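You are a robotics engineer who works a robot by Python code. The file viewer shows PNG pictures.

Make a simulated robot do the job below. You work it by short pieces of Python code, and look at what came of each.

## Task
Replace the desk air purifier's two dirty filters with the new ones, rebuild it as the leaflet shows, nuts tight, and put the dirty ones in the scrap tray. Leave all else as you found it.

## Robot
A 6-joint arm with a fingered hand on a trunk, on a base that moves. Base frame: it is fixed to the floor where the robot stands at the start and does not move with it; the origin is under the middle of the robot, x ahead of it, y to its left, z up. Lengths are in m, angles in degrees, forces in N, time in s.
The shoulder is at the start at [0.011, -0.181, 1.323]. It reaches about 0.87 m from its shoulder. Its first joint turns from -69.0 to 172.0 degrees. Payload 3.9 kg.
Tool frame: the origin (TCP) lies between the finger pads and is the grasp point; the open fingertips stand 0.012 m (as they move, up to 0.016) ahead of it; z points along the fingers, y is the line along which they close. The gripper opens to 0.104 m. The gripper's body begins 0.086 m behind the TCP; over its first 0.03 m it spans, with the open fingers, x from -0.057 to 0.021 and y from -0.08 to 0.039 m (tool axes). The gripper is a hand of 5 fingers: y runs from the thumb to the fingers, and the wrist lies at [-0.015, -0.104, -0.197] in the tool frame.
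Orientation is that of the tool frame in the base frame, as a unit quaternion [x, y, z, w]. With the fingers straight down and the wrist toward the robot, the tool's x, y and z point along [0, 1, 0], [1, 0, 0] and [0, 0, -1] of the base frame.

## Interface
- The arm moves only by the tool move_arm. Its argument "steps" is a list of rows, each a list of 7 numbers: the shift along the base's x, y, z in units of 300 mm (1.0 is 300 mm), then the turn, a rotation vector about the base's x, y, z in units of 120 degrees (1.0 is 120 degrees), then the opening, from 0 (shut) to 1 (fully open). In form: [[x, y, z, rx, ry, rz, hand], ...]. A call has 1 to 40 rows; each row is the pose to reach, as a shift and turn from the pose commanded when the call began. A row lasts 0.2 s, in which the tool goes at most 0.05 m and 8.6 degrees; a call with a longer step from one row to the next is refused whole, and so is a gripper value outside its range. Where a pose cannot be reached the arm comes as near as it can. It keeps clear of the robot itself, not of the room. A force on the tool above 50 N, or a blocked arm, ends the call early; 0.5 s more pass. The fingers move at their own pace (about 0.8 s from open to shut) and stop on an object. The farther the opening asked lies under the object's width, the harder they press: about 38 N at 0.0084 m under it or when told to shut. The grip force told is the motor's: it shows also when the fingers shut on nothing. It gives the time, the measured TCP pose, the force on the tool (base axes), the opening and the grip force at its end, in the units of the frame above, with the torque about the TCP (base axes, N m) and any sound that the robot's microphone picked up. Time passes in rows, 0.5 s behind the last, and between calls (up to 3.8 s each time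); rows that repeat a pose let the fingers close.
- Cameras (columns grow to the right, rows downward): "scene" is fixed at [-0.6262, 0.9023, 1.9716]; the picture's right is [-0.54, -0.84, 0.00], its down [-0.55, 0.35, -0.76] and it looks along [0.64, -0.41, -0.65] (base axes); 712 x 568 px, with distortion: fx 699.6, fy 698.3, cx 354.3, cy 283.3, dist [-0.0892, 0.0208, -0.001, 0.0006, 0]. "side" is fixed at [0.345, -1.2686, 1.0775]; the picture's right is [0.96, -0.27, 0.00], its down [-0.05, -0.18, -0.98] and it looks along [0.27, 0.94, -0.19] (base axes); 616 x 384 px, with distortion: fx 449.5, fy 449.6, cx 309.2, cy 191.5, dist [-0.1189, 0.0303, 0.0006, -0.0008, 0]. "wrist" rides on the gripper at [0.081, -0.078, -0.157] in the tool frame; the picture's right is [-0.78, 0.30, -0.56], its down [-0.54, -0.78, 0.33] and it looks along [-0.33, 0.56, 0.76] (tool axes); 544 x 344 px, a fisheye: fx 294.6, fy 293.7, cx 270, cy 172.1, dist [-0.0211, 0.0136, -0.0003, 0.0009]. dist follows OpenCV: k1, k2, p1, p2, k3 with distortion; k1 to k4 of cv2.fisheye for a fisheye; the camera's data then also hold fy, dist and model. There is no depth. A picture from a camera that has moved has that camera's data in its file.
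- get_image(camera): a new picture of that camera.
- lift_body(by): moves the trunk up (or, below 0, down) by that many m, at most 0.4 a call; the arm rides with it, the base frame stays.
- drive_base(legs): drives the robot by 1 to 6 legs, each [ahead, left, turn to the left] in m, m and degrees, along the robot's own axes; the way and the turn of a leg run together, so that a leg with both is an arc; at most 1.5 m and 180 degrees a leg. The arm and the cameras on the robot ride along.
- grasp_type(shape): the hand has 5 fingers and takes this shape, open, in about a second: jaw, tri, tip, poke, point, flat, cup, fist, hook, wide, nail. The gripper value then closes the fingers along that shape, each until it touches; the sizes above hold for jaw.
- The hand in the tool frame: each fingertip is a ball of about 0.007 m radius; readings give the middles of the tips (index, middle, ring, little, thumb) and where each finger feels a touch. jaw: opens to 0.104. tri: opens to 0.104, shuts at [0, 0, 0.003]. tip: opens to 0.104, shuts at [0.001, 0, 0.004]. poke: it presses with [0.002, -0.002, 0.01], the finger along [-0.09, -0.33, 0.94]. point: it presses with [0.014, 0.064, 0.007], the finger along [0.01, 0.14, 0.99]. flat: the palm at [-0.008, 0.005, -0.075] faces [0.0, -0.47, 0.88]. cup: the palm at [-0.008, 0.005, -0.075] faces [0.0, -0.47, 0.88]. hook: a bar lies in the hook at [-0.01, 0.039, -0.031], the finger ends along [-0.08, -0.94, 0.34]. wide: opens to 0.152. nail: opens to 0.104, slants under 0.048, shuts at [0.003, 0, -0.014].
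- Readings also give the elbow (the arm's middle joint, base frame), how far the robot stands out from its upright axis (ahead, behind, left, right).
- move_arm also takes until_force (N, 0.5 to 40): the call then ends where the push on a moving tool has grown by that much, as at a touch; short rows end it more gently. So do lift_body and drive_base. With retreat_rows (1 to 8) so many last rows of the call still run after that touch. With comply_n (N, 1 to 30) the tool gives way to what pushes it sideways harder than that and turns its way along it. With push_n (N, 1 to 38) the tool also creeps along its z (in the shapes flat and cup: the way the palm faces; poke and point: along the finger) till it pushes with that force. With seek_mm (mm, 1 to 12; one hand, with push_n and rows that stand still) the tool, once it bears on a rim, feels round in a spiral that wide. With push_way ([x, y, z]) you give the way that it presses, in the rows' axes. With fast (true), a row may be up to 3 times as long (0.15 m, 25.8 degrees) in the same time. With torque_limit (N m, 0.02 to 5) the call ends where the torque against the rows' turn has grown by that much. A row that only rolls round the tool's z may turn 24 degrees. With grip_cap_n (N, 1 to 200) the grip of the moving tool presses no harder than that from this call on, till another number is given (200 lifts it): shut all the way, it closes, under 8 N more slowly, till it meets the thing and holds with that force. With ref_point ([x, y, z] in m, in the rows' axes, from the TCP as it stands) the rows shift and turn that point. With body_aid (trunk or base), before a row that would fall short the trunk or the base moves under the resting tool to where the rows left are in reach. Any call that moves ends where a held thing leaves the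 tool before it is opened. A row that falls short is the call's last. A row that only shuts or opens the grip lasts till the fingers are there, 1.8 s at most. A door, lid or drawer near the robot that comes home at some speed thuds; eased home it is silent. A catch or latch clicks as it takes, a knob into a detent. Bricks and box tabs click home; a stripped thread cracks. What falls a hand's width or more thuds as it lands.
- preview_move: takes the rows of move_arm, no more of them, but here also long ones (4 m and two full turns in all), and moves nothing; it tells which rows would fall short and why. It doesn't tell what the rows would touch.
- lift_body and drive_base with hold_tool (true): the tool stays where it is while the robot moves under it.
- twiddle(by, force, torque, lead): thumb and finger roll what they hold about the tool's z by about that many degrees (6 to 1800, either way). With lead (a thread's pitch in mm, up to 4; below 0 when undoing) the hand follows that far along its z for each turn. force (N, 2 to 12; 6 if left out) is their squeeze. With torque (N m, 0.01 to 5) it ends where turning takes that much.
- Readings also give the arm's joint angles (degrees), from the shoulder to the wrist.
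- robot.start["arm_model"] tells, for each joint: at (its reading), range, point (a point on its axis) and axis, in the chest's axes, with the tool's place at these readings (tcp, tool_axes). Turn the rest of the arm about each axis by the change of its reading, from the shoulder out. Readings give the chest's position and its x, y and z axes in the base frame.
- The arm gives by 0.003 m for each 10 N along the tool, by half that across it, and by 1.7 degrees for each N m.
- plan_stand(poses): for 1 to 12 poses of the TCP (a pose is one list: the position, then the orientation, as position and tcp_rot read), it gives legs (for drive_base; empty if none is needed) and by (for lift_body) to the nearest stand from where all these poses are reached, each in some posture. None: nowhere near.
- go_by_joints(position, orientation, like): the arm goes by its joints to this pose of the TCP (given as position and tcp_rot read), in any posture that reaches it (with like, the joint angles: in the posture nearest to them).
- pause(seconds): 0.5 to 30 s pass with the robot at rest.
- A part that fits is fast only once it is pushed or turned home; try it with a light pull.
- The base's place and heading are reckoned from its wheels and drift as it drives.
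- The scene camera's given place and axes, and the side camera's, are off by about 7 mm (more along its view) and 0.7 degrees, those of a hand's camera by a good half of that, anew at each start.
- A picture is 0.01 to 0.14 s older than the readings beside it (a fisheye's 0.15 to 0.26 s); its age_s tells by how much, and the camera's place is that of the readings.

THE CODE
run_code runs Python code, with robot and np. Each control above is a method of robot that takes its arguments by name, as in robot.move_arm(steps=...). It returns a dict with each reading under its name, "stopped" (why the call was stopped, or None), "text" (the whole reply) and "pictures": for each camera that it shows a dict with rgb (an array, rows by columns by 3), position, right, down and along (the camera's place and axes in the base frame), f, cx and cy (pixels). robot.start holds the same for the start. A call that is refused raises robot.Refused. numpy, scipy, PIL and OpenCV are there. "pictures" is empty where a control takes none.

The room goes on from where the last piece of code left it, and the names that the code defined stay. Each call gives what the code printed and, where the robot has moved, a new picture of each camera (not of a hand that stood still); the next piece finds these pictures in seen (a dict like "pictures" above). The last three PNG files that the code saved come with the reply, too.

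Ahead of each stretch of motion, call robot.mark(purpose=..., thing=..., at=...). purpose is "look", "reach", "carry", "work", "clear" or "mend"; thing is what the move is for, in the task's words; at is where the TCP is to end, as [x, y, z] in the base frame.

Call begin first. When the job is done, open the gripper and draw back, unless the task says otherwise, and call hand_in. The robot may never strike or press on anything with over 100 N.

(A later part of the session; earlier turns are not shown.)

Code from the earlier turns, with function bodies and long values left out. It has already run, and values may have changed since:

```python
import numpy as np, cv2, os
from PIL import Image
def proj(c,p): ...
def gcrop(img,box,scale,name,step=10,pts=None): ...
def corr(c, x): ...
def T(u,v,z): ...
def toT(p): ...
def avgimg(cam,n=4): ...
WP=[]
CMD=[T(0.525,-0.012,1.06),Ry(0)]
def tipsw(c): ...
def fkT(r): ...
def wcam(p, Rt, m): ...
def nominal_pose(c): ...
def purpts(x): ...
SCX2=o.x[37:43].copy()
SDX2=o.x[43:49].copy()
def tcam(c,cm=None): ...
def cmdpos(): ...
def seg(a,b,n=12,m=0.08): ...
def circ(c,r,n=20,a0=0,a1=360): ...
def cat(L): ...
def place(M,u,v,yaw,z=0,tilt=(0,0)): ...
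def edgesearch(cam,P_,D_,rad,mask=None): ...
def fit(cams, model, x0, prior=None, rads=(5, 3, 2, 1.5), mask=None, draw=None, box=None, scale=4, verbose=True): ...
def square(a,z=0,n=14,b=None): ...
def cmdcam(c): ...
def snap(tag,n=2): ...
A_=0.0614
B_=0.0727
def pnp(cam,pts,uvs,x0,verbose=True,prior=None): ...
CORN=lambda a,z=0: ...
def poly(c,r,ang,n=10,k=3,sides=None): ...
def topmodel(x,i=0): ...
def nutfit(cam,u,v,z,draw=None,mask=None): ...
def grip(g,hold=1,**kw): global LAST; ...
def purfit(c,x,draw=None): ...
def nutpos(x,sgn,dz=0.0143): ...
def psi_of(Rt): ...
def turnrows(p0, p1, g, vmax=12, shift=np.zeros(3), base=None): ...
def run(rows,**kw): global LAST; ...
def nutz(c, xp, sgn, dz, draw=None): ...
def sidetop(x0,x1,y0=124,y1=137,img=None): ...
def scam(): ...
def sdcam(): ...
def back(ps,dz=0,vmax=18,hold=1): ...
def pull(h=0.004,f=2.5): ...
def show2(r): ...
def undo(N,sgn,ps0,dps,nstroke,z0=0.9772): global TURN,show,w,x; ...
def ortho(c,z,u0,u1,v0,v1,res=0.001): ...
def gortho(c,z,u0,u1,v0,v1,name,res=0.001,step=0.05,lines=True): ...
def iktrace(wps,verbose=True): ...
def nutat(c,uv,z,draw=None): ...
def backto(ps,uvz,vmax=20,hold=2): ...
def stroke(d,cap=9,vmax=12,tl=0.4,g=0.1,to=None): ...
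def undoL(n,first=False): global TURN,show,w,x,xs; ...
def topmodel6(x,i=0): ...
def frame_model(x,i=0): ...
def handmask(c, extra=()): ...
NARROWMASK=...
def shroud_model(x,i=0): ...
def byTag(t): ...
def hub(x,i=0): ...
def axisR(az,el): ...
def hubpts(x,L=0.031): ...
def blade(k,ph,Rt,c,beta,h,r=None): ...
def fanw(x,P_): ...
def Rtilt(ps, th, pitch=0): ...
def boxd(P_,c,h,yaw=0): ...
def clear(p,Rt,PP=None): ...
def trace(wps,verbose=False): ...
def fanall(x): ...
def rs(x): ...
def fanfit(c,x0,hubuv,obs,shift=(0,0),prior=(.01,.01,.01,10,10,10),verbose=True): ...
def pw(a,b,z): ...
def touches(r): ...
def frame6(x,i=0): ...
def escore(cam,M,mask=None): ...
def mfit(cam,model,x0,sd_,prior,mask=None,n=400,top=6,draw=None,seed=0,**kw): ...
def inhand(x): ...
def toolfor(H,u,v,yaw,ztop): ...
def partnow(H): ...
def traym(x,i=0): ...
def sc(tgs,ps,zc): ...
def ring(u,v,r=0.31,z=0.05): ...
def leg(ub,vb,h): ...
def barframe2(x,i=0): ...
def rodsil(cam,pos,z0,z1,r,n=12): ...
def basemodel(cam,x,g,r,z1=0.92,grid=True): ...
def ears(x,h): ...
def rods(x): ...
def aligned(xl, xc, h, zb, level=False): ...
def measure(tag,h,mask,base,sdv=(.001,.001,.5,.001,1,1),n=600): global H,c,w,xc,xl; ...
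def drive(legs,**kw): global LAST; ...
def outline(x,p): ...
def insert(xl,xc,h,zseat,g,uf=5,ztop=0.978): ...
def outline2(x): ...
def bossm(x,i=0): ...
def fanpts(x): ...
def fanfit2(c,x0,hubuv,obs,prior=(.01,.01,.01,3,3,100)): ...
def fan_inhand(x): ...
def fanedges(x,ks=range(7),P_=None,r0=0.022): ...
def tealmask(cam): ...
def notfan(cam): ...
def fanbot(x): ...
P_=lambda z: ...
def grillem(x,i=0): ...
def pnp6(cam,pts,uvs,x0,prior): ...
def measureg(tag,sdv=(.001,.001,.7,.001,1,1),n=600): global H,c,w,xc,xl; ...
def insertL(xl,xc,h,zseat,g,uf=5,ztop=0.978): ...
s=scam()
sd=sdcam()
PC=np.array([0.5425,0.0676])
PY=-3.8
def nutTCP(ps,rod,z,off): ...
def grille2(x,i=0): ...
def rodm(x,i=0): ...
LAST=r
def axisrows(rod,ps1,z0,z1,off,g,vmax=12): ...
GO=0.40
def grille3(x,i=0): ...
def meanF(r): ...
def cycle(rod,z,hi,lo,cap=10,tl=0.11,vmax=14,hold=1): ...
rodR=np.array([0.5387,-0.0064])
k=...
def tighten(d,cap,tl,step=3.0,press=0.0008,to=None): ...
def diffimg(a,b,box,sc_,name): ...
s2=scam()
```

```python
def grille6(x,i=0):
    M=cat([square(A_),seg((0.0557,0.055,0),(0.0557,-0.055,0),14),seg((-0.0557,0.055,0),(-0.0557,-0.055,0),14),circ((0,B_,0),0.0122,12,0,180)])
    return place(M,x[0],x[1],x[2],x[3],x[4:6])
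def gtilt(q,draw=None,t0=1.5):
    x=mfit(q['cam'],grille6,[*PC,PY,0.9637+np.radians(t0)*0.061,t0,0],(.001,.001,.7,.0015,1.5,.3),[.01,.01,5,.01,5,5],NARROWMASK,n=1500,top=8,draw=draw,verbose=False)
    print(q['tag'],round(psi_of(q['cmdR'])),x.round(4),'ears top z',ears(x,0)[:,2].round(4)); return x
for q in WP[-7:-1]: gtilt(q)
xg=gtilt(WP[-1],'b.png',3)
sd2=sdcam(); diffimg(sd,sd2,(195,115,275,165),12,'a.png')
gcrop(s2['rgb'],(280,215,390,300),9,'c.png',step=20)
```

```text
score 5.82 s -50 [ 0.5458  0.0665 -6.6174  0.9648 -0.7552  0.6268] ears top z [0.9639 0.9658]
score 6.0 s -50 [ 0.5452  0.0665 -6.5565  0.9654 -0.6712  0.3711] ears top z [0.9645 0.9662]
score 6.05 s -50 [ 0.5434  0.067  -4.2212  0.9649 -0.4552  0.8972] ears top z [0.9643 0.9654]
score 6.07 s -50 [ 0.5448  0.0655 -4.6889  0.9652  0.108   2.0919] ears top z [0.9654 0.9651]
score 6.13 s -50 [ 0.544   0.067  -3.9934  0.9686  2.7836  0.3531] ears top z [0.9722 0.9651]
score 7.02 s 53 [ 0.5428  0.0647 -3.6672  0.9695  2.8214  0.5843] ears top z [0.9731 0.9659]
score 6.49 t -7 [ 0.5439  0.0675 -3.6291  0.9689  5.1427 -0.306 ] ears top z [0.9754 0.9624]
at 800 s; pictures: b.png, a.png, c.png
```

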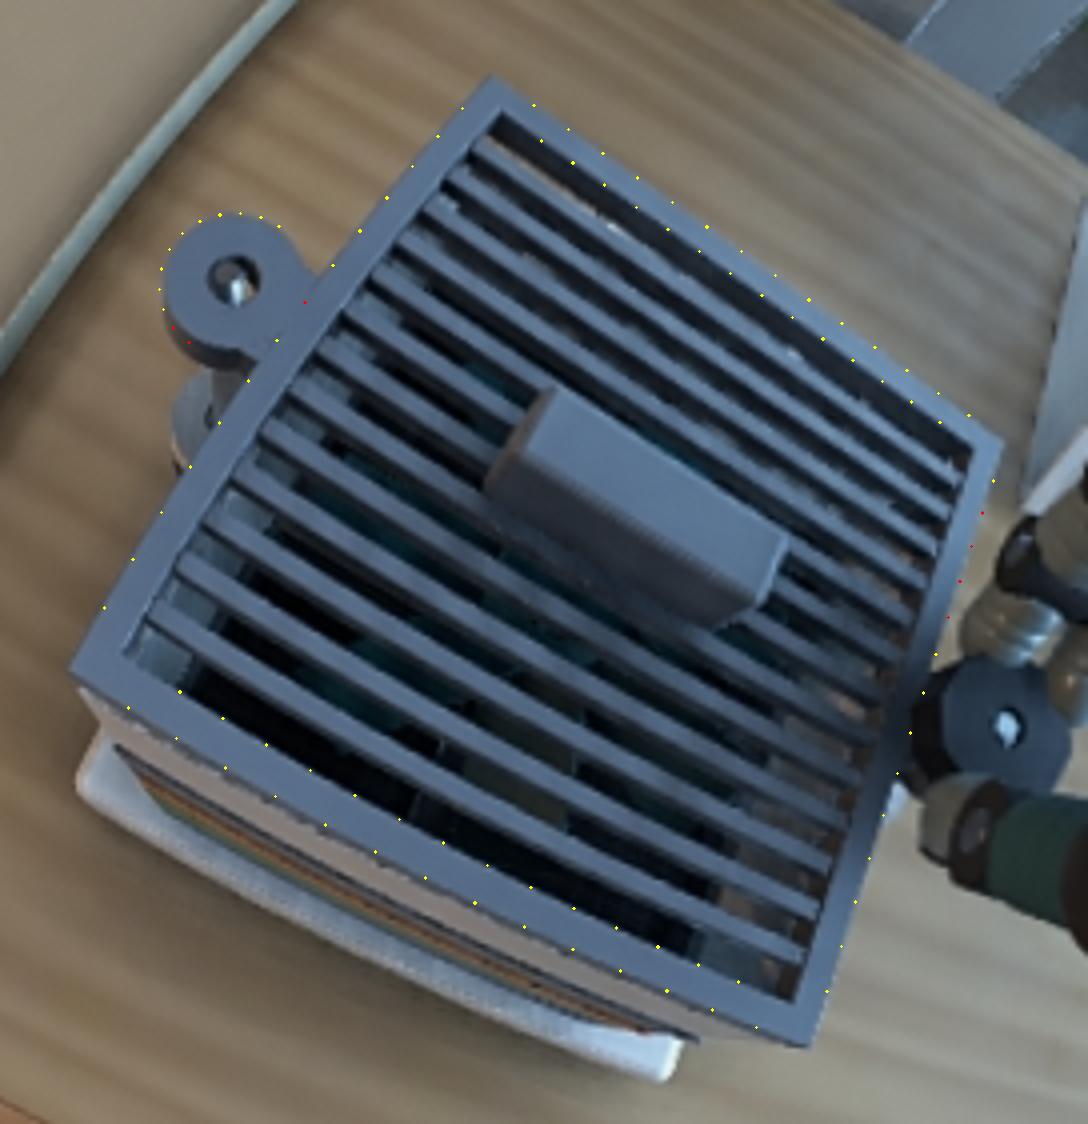

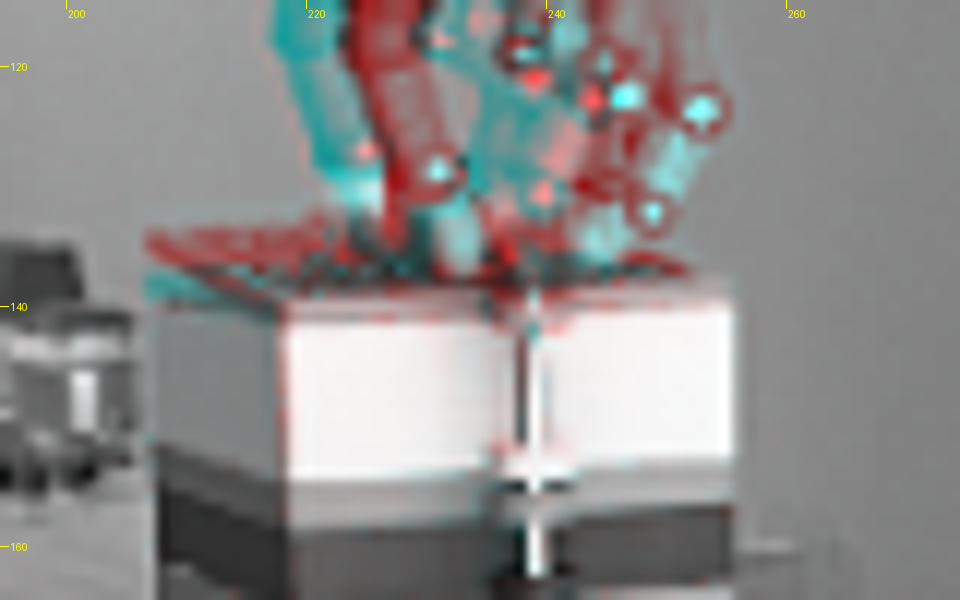

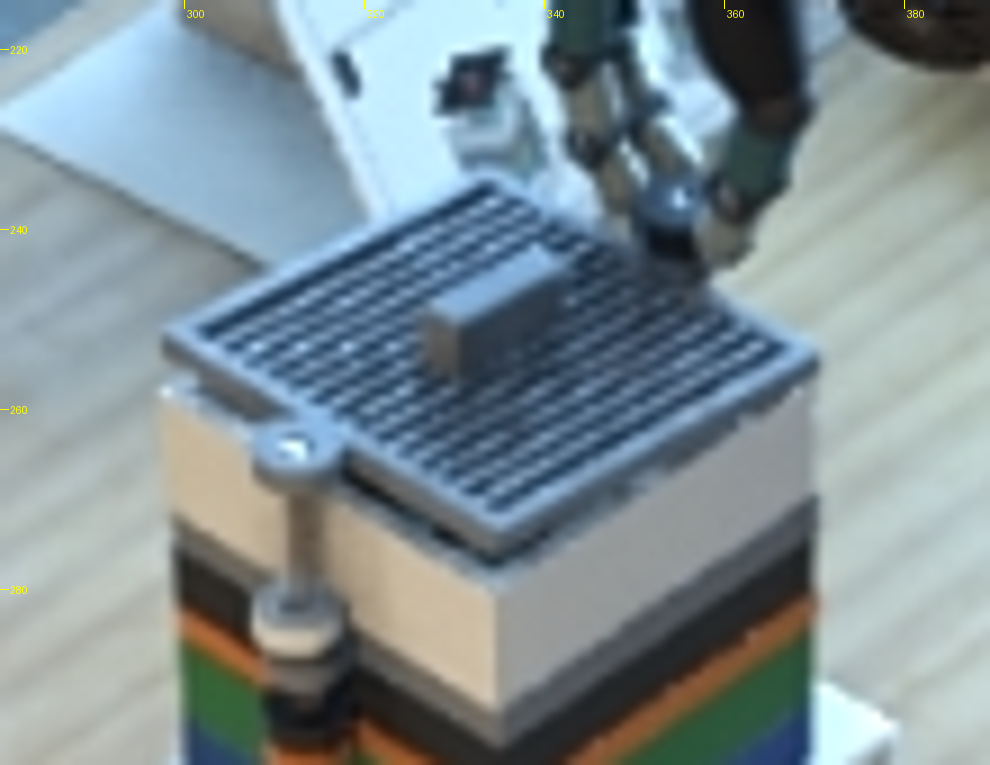

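```python
robot.mark(purpose="mend",thing="right nut (run down too far, grille tipped)",at=[float(v) for v in T(*rodR,0.9772)])
sh=T(*rodR,0.9768)-CMD[0]
tr=turnrows(0,94-psi_of(CMD[1]),0.1,9,sh)
r=run(tr+[tr[-1]],grip_cap_n=13,torque_limit=0.3)
w=snap('u',3); x=nutat(w,(270,220),0.9778); print(meanF(r),touches(r))
xg=gtilt(w,'b.png',2)
s2=scam(); diffimg(s,s2,(280,230,390,350),8,'a.png')
```

```text
TCP(table) [ 0.5396 -0.0061  0.9777] rot [ 0.41 -0.34 93.83] {'t': 804.2, 'stopped': None, 'contact_force': [1.5, 2.4, 2.3], 'wrist_torque': [0.01, -0.04, 0.0], 'gripper_width': 0.0174, 'gripper_force': 13.4, 'joint angles': [31.3, 30.9, 0.0, 84.4, 63.1, -97.0, -55.3]}
    ['touch: [[0.0083, 0.0104, 0.0038], [-0.0068, 0.0096, 0.0033], -, -, [0.0, -0.014, 0.0027]]', "joints allow a turn about the tool's z of: [170.0, -30.0]"]
    cmd [ 0.5387 -0.0064  0.9768] 94.0
  nut [ 0.5377 -0.0075 12.3552  0.0139  0.002 ] 0.24
[2.1555 1.8341 2.3   ] [('I', [0.5297, 0.0034, 0.9731], 'ball z 0.9730'), ('M', [0.5448, 0.0037, 0.9735], 'ball z 0.9737'), ('T', [0.5397, -0.0204, 0.974], 'ball z 0.9737')]
score 6.2 u 94 [ 0.5398  0.0564 -3.6411  0.9831 -2.4774 -0.4296] ears top z [0.9799 0.9862]
at 804 s; pictures: scene, wrist, side, b.png, a.png
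```

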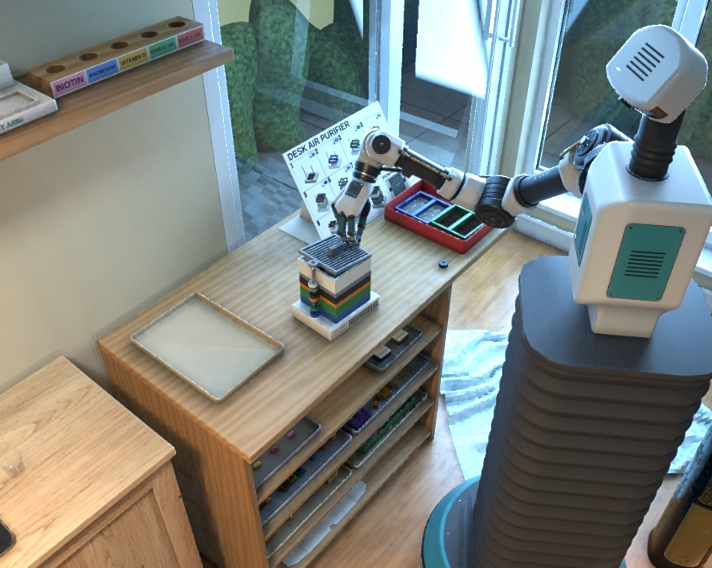

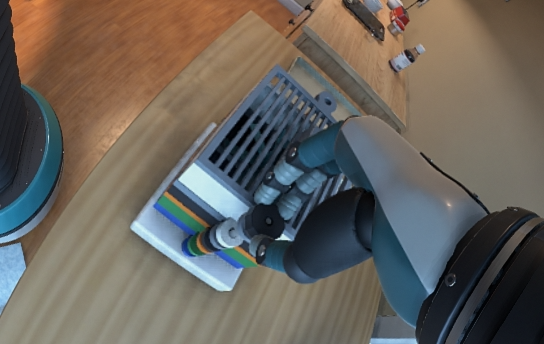

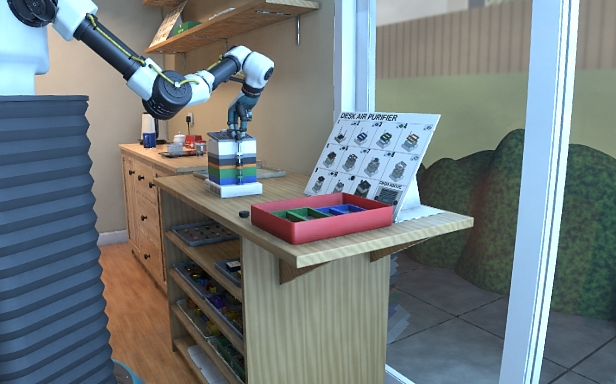

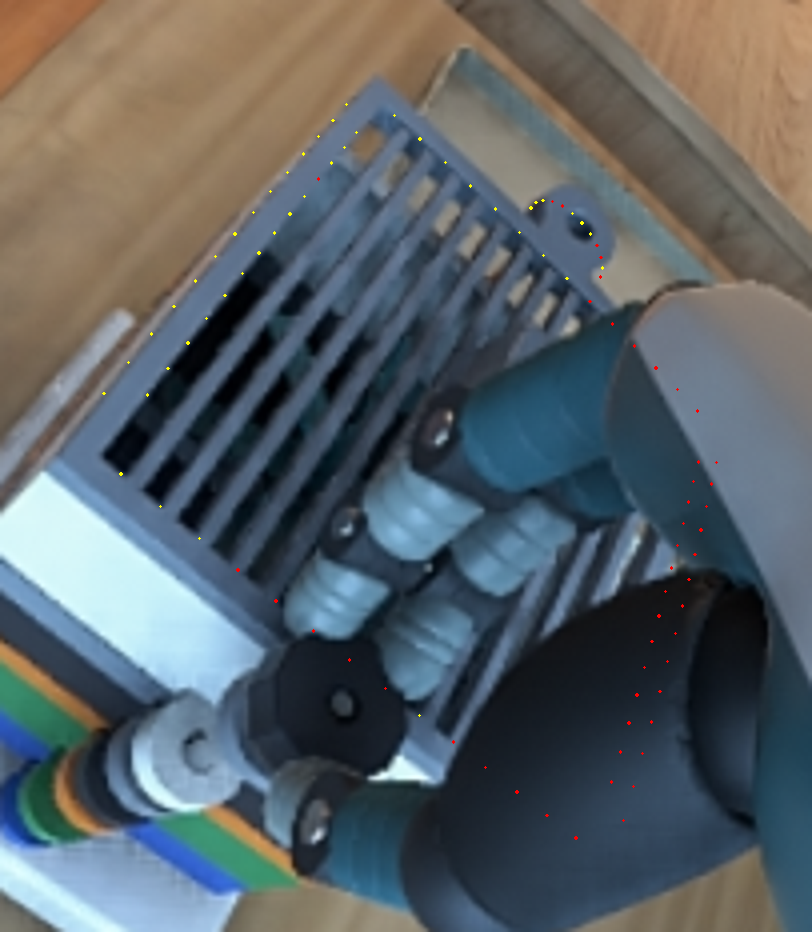

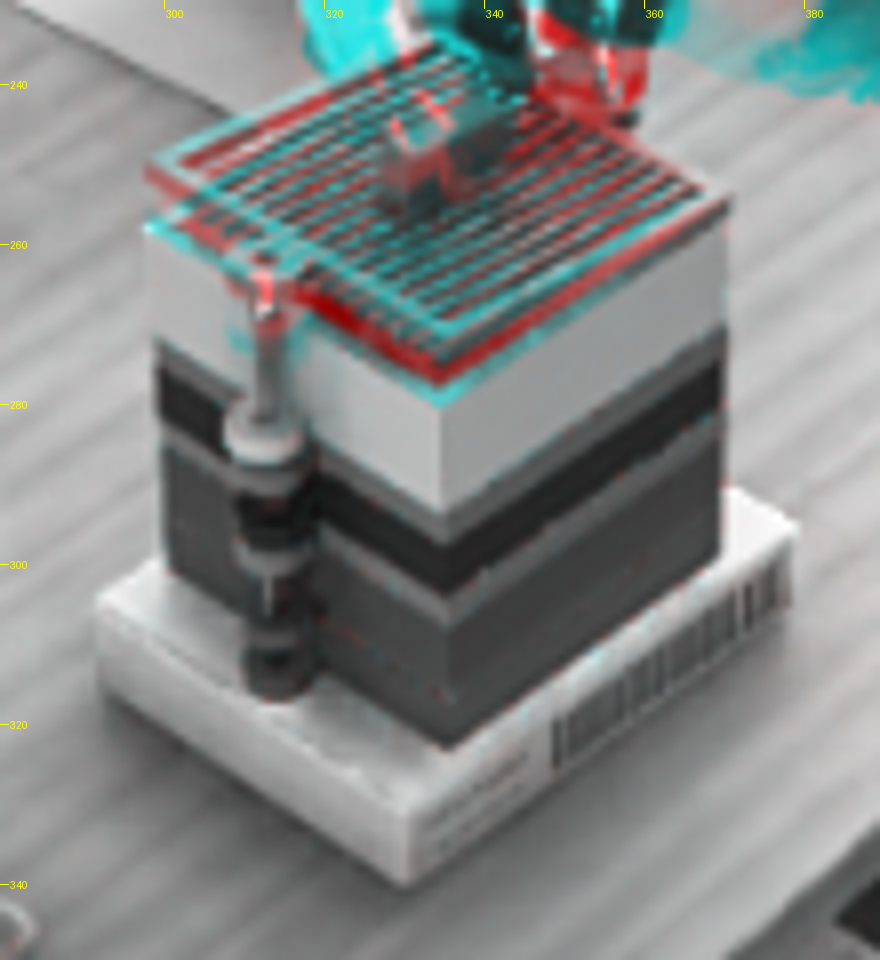

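```python
w=snap('u',8); c=w['cam']
g_=(255*(np.clip(c['rgb']/255.,0,1)**0.55)).astype(np.uint8)
q=byTag('nutR on')['cam']; g0=(255*(np.clip(q['rgb']/255.,0,1)**0.55)).astype(np.uint8)
A=Image.fromarray(g0).crop((215,175,310,265)).resize((760,720),Image.BICUBIC); B=Image.fromarray(g_).crop((215,175,310,265)).resize((760,720),Image.BICUBIC)
im=Image.new('RGB',(1520,720)); im.paste(A,(0,0)); im.paste(B,(760,0)); im.save('a.png')
sd2=corr(avgimg('side',8),SDX2); gcrop(sd2['rgb'],(200,110,265,160),16,'b.png',step=10)
s2=corr(avgimg('scene',8),SCX2); gcrop(s2['rgb'],(290,215,380,295),12,'c.png',step=10)
```

```text
at 804 s; pictures: a.png, b.png, c.png
```

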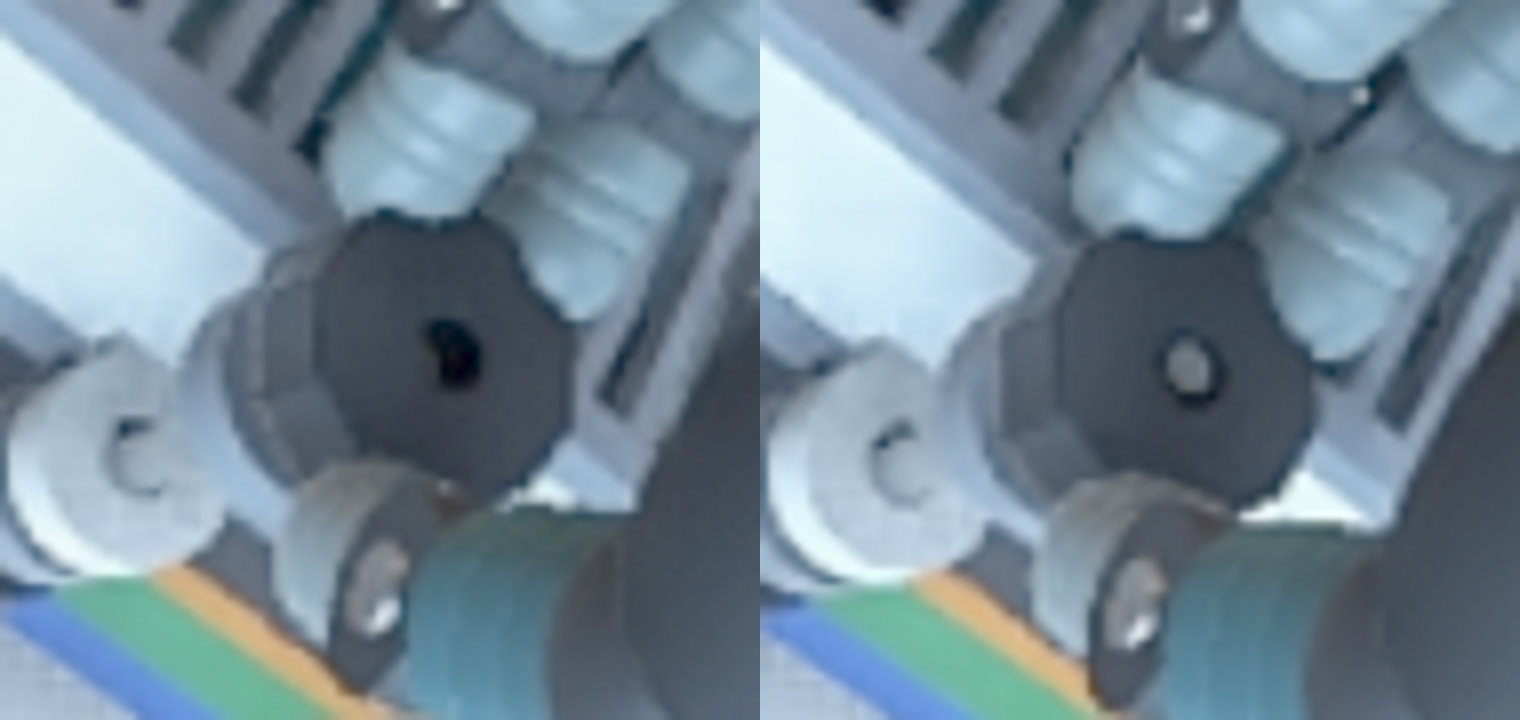

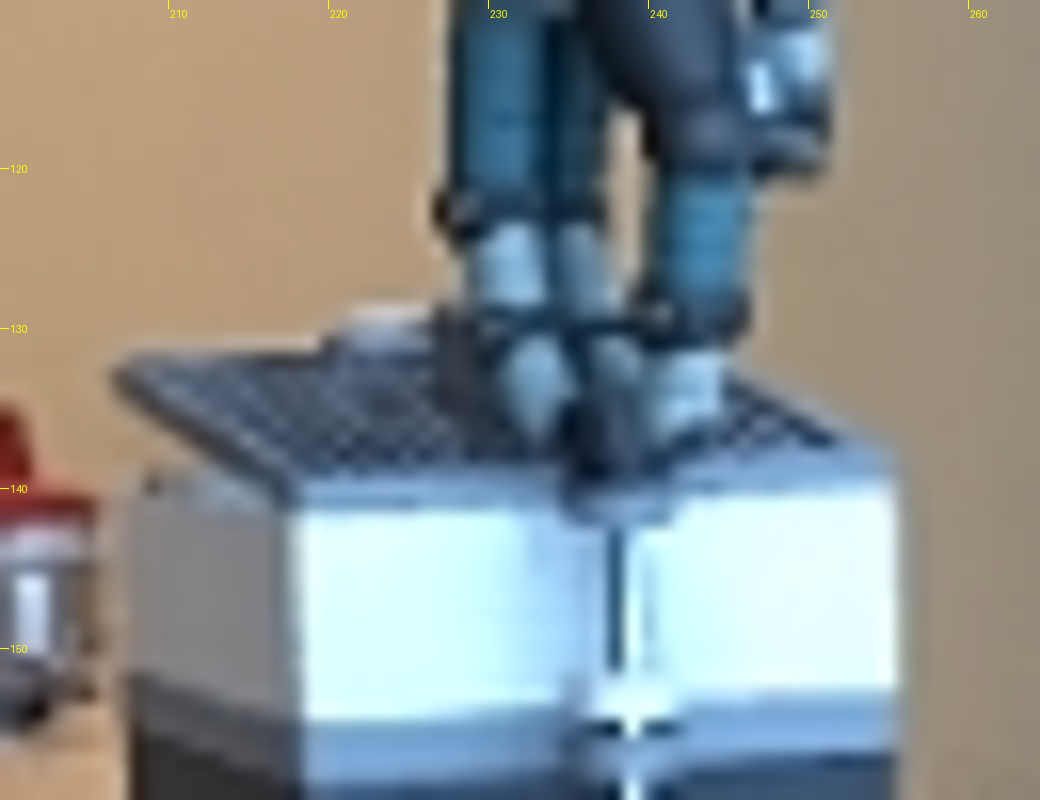

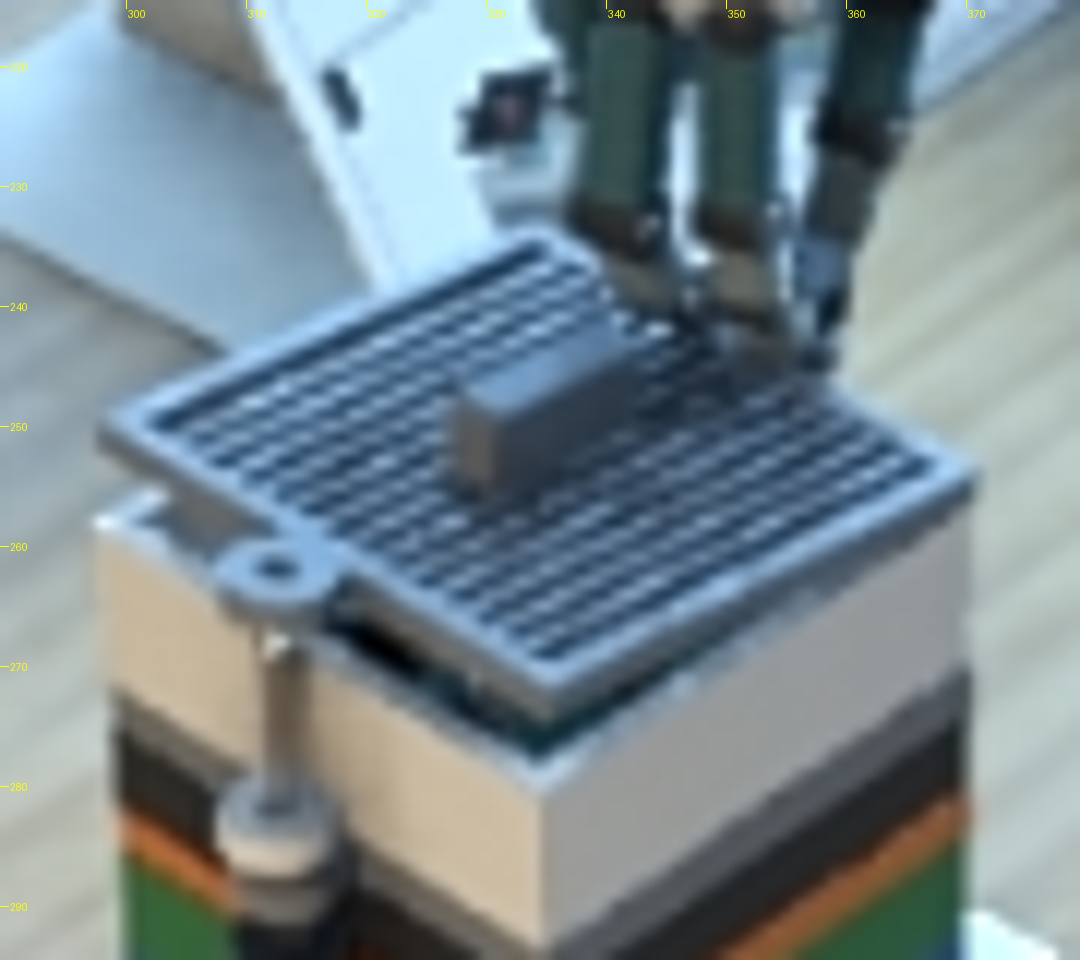

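```python
r=grip(GO,hold=2)
s2=corr(avgimg('scene',4),SCX2); gcrop(s2['rgb'],(290,215,380,295),12,'c.png',step=10)
w=snap('u2',6); c=w['cam']; g_=(255*(np.clip(c['rgb']/255.,0,1)**0.55)).astype(np.uint8)
gcrop(g_,(215,175,310,265),10,'a.png')
sd2=corr(avgimg('side',6),SDX2); gcrop(sd2['rgb'],(200,110,265,160),16,'b.png',step=10)
```

```text
TCP(table) [ 0.5387 -0.0064  0.9754] rot [ 0.51 -0.26 93.85] {'t': 805.8, 'stopped': None, 'contact_force': [-1.1, 0.5, 0.0], 'wrist_torque': [-0.01, 0.01, 0.04], 'gripper_width': 0.0425, 'gripper_force': 0.1, 'joint angles': [31.2, 30.9, 0.0, 84.4, 63.1, -97.1, -55.3]}
    ['mean force: [0.61, 0.81, 0.94]', "joints allow a turn about the tool's z of: [170.0, -30.0]"]
   tips [[0.0088, 0.0277, 0.0039], [-0.0086, 0.0279, 0.0041], [-0.0249, -0.007, -0.0557], [-0.0366, -0.009, -0.0621], [0.0007, -0.0291, 0.0031]]
at 806 s; pictures: scene, wrist, side, c.png, a.png, b.png
```

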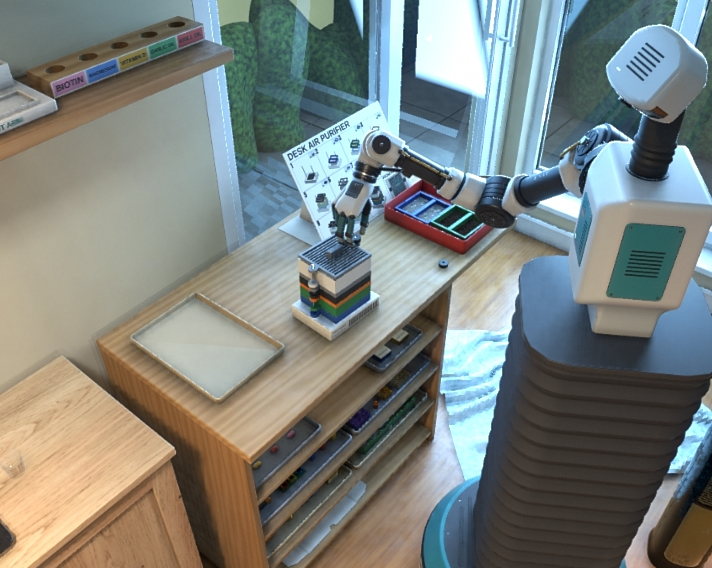

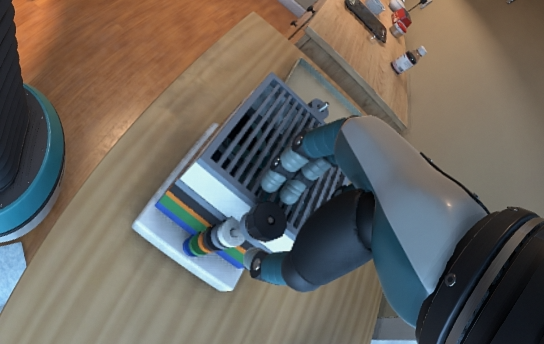

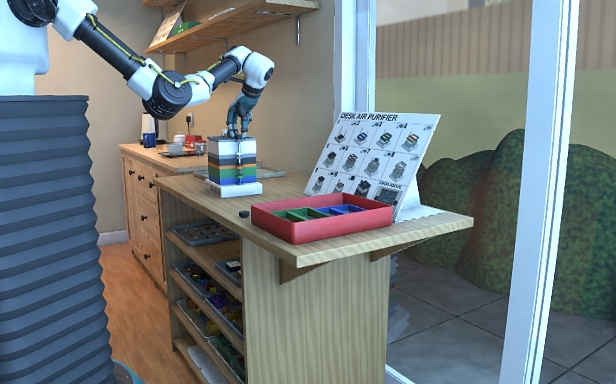

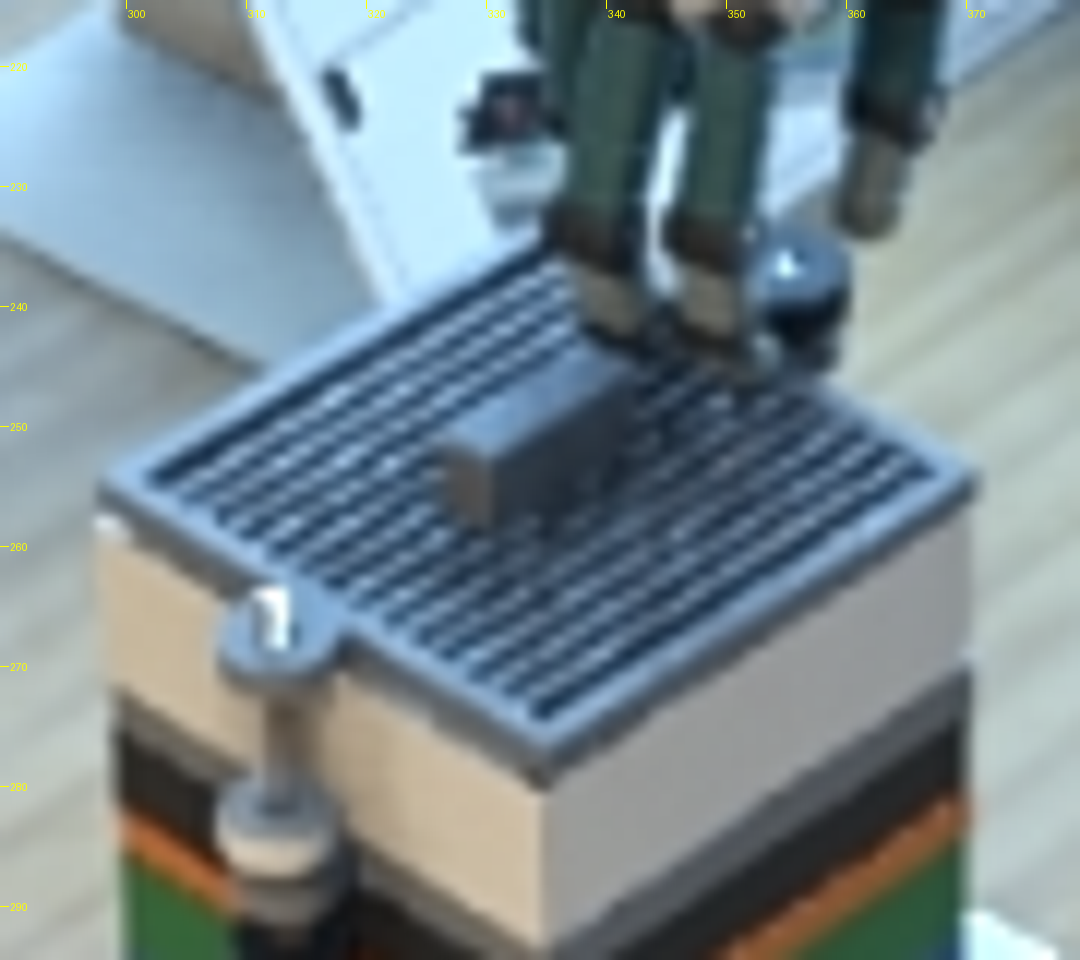

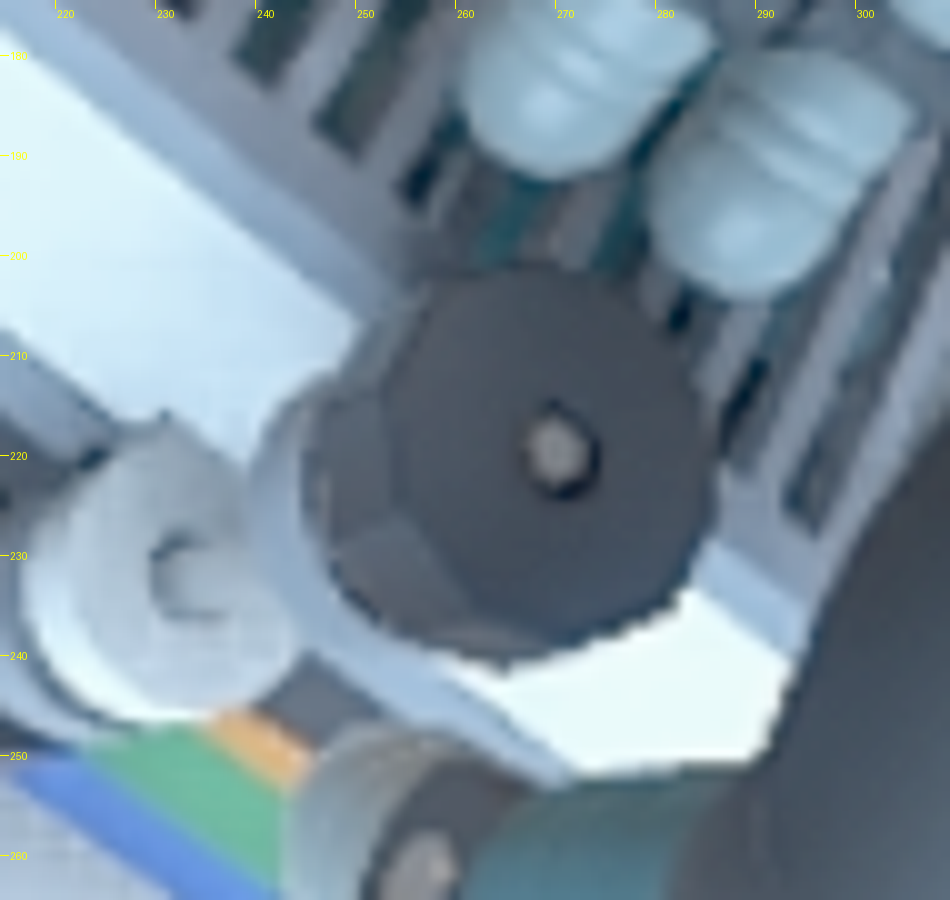

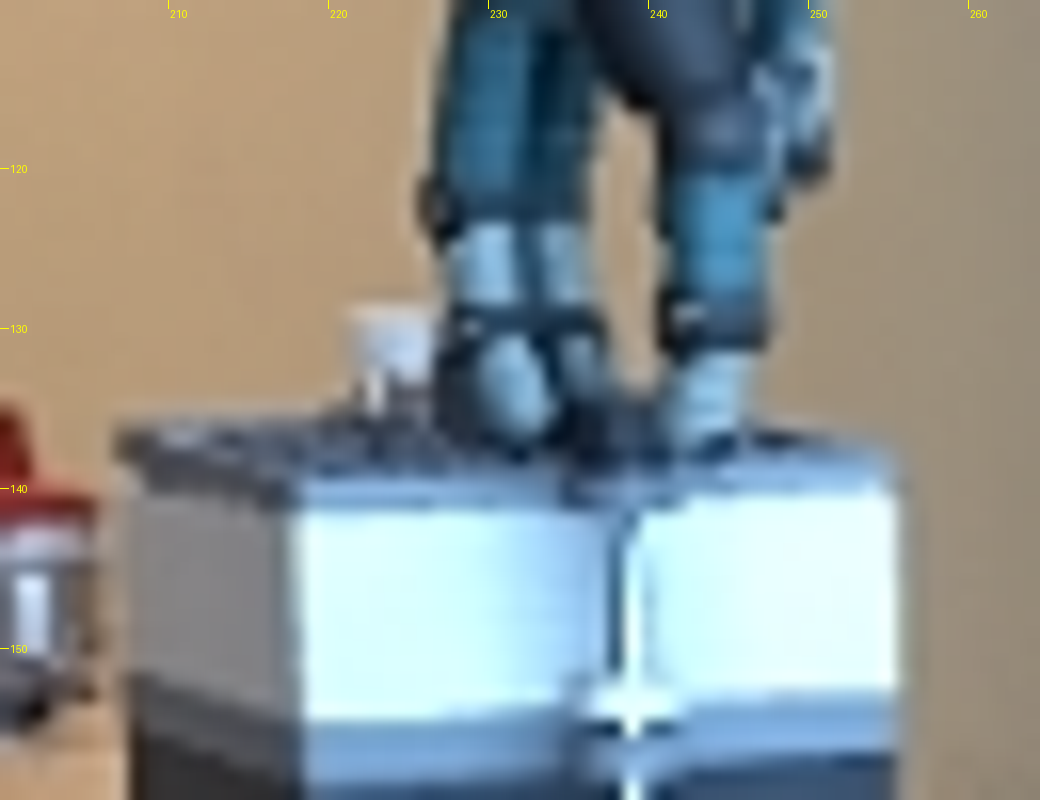

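```python
from scipy import ndimage as ndi
SREF=s
def patchshift(a,b,pts):
    A=a['rgb'].astype(float); B=b['rgb'].astype(float)
    P=np.array(pts,float); best=[]
    va=np.stack([ndi.map_coordinates(A[...,k],[P[:,1],P[:,0]],order=3) for k in range(3)],1); va=va-va.mean(0)
    ds=np.arange(-7,2.01,0.05)
    for d in ds:
        vb=np.stack([ndi.map_coordinates(B[200:360,260:400,k],[P[:,1]+d-200,P[:,0]-260],order=3) for k in range(3)],1); vb=vb-vb.mean(0)
        best.append((va*vb).sum()/np.sqrt((va**2).sum()*(vb**2).sum()))
    i=int(np.argmax(best)); return ds[i],best[i]
def lift(sc_):
    out=[]
    for nm,(x0,x1,y0,y1) in (('Lfar',(300,310,246,257)),('Lnear',(329,341,268,276)),('Rnear',(360,370,249,256)),('base',(325,345,325,340))):
        pts=[(x,y) for x in range(x0,x1) for y in range(y0,y1)]
        d,cc=patchshift(SREF,sc_,pts); out.append((nm,round(-d*3.0,1),round(cc,2)))
    print('lift mm',out)
print(proj(s2,np.array([T(0.547,0.14,0.964),T(0.547,0.14,0.974)])))
s2=corr(avgimg('scene',8),SCX2); lift(s2); diffimg(SREF,s2,(280,230,390,350),8,'a.png')
# how did the grille lie when only the tight left nut held it, at the start of the job?
for tg in ('aboveL','tri above L'):
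    q=byTag(tg); print(tg,toT(q['cmdp']),psi_of(q['cmdR']))
gcrop(byTag('aboveL')['cam']['rgb'],(180,130,420,344),4,'b.png',step=20)
gcrop(byTag('nutR held')['cam']['rgb'],(130,50,360,300),4,'c.png',step=20)
```

```text
[[312.6836 269.3874]
 [312.5313 266.0028]]
lift mm [('Lfar', np.float64(2.4), np.float64(0.98)), ('Lnear', np.float64(2.7), np.float64(0.95)), ('Rnear', np.float64(0.5), np.float64(0.96)), ('base', np.float64(0.0), np.float64(1.0))]
aboveL [0.5309 0.133  0.995 ] 21.399999999999988
tri above L [0.546  0.1365 1.004 ] 0.0
at 806 s; pictures: a.png, b.png, c.png
```

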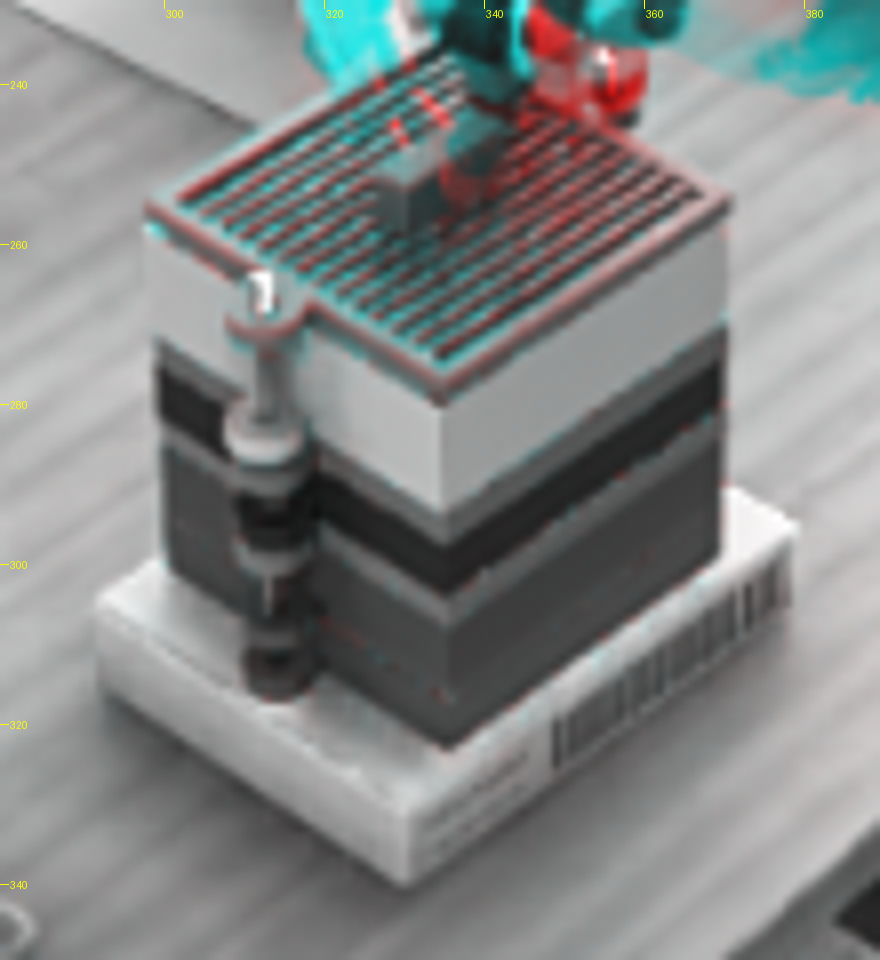

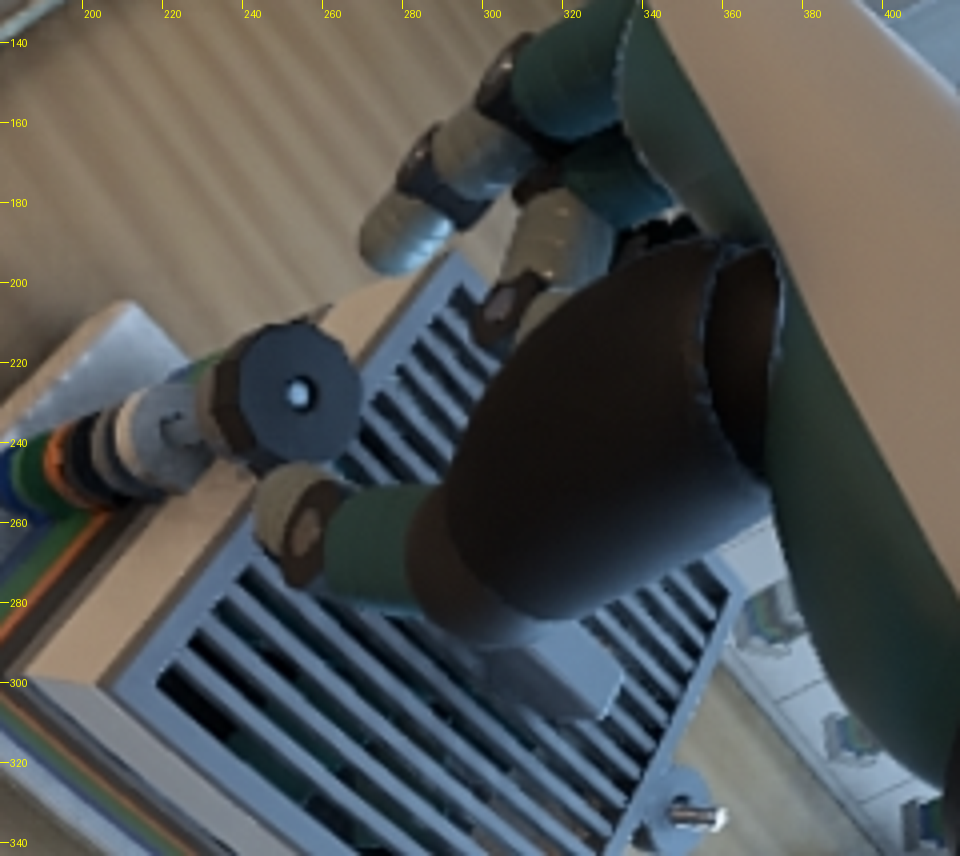

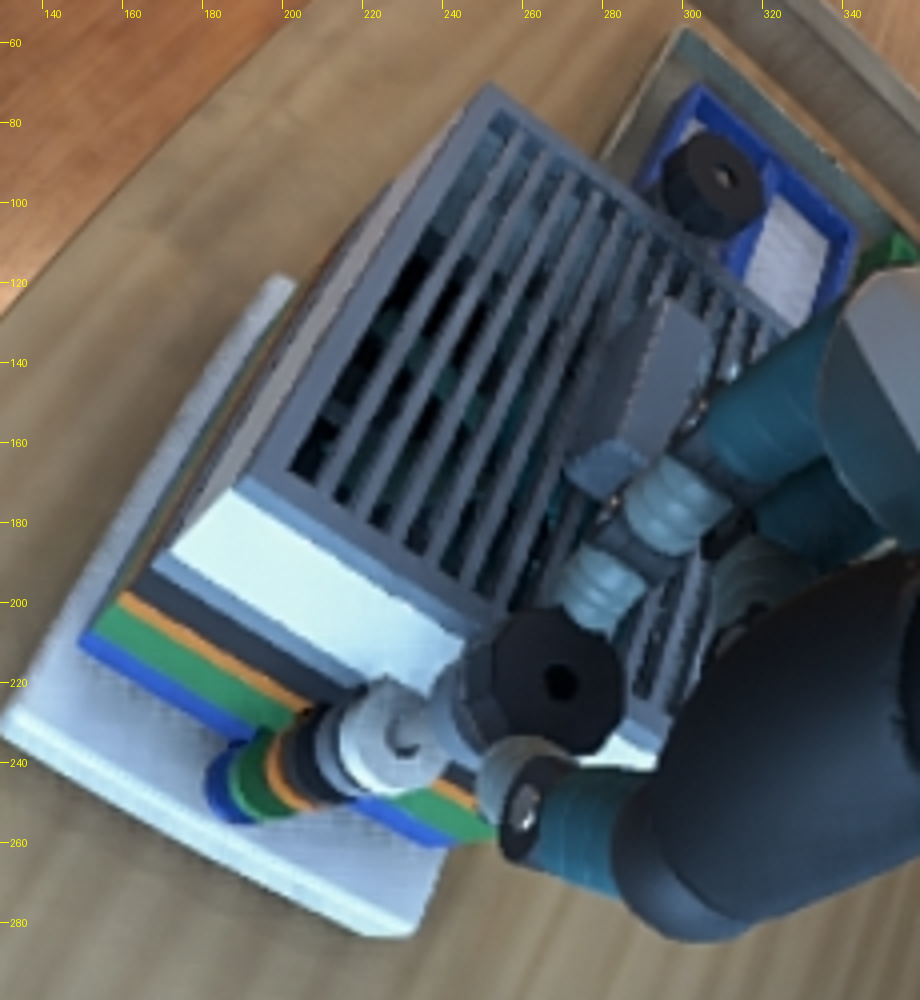

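```python
sh=T(*rodR,0.9778)-CMD[0]
r=run(turnrows(0,-26-psi_of(CMD[1]),GO,22,sh)); assert r['stopped'] is None
w=snap('u3',3); x=nutat(w,(270,220),0.9775)
tr=turnrows(0,120,0.1,12)
for rw in tr: rw[2]=rw[5]*120/360*0.0015/0.3
r=run([[0,0,0,0,0,0,0.1]]+tr,grip_cap_n=10,torque_limit=0.2); print(meanF(r),touches(r))
lift(corr(avgimg('scene',4),SCX2))
assert r['stopped'] is None
r=grip(GO,hold=2)
s2=corr(avgimg('scene',8),SCX2); lift(s2); diffimg(SREF,s2,(280,230,390,350),8,'a.png')
w=snap('u4',6); x=nutat(w,(270,220),0.9778); c=w['cam']; g_=(255*(np.clip(c['rgb']/255.,0,1)**0.55)).astype(np.uint8)
gcrop(g_,(215,175,310,265),10,'b.png')
```

```text
TCP(table) [ 0.5388 -0.0057  0.9781] rot [  0.14  -0.19 -26.36] {'t': 807.8, 'stopped': None, 'contact_force': [0.0, -0.3, -0.3], 'wrist_torque': [0.01, -0.02, 0.0], 'gripper_width': 0.0424, 'gripper_force': 0.0, 'joint angles': [24.8, 3.2, 0.0, 92.7, -27.8, -94.6, 49.5]}
    ["joints allow a turn about the tool's z of: [50.0, -150.0]"]
    cmd [ 0.5387 -0.0064  0.9778] -26.0
  nut [ 0.5385 -0.0059 12.4103  0.0136  0.0034] 0.26
TCP(table) [ 0.5389 -0.0054  0.9785] rot [ 0.33 -0.24 93.72] {'t': 811.6, 'stopped': None, 'contact_force': [1.7, -2.2, -0.1], 'wrist_torque': [0.04, 0.0, -0.03], 'gripper_width': 0.0213, 'gripper_force': 9.7, 'joint angles': [31.3, 30.9, 0.0, 84.8, 62.9, -97.4, -54.8]}
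    ['touch: [[0.0055, 0.0119, 0.003], [-0.0064, 0.0128, 0.0037], -, -, [-0.0009, -0.0118, 0.0032]]', "joints allow a turn about the tool's z of: [170.0, -30.0]"]
    cmd [ 0.5387 -0.0064  0.9783] 94.0
[ 0.9552 -2.611  -0.1   ] [('I', [0.5324, 0.0051, 0.9754], 'ball z 0.9751'), ('M', [0.5442, 0.0068, 0.9746], 'ball z 0.9747'), ('T', [0.5404, -0.0181, 0.9751], 'ball z 0.9744')]
lift mm [('Lfar', np.float64(-0.1), np.float64(0.99)), ('Lnear', np.float64(-0.3), np.float64(0.95)), ('Rnear', np.float64(0.0), np.float64(0.93)), ('base', np.float64(0.0), np.float64(1.0))]
TCP(table) [ 0.5387 -0.0057  0.9783] rot [ 0.36 -0.06 93.72] {'t': 813.3, 'stopped': None, 'contact_force': [0.0, 1.1, -1.0], 'wrist_torque': [-0.04, -0.01, 0.0], 'gripper_width': 0.0415, 'gripper_force': 0.0, 'joint angles': [31.2, 30.9, 0.0, 84.8, 63.0, -97.3, -54.8]}
    ['mean force: [0.37, -0.25, -0.19]', "joints allow a turn about the tool's z of: [170.0, -30.0]"]
   tips [[0.009, 0.028, 0.0042], [-0.0093, 0.0277, 0.004], [-0.0247, -0.0068, -0.0559], [-0.0368, -0.0075, -0.0637], [0.0002, -0.0282, 0.0033]]
lift mm [('Lfar', np.float64(0.3), np.float64(0.99)), ('Lnear', np.float64(0.5), np.float64(0.94)), ('Rnear', np.float64(0.0), np.float64(0.95)), ('base', np.float64(0.0), np.float64(1.0))]
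  nut [ 0.5393 -0.0069 20.97    0.0139  0.0035] 0.31
at 813 s; pictures: scene, wrist, side, a.png, b.png
```

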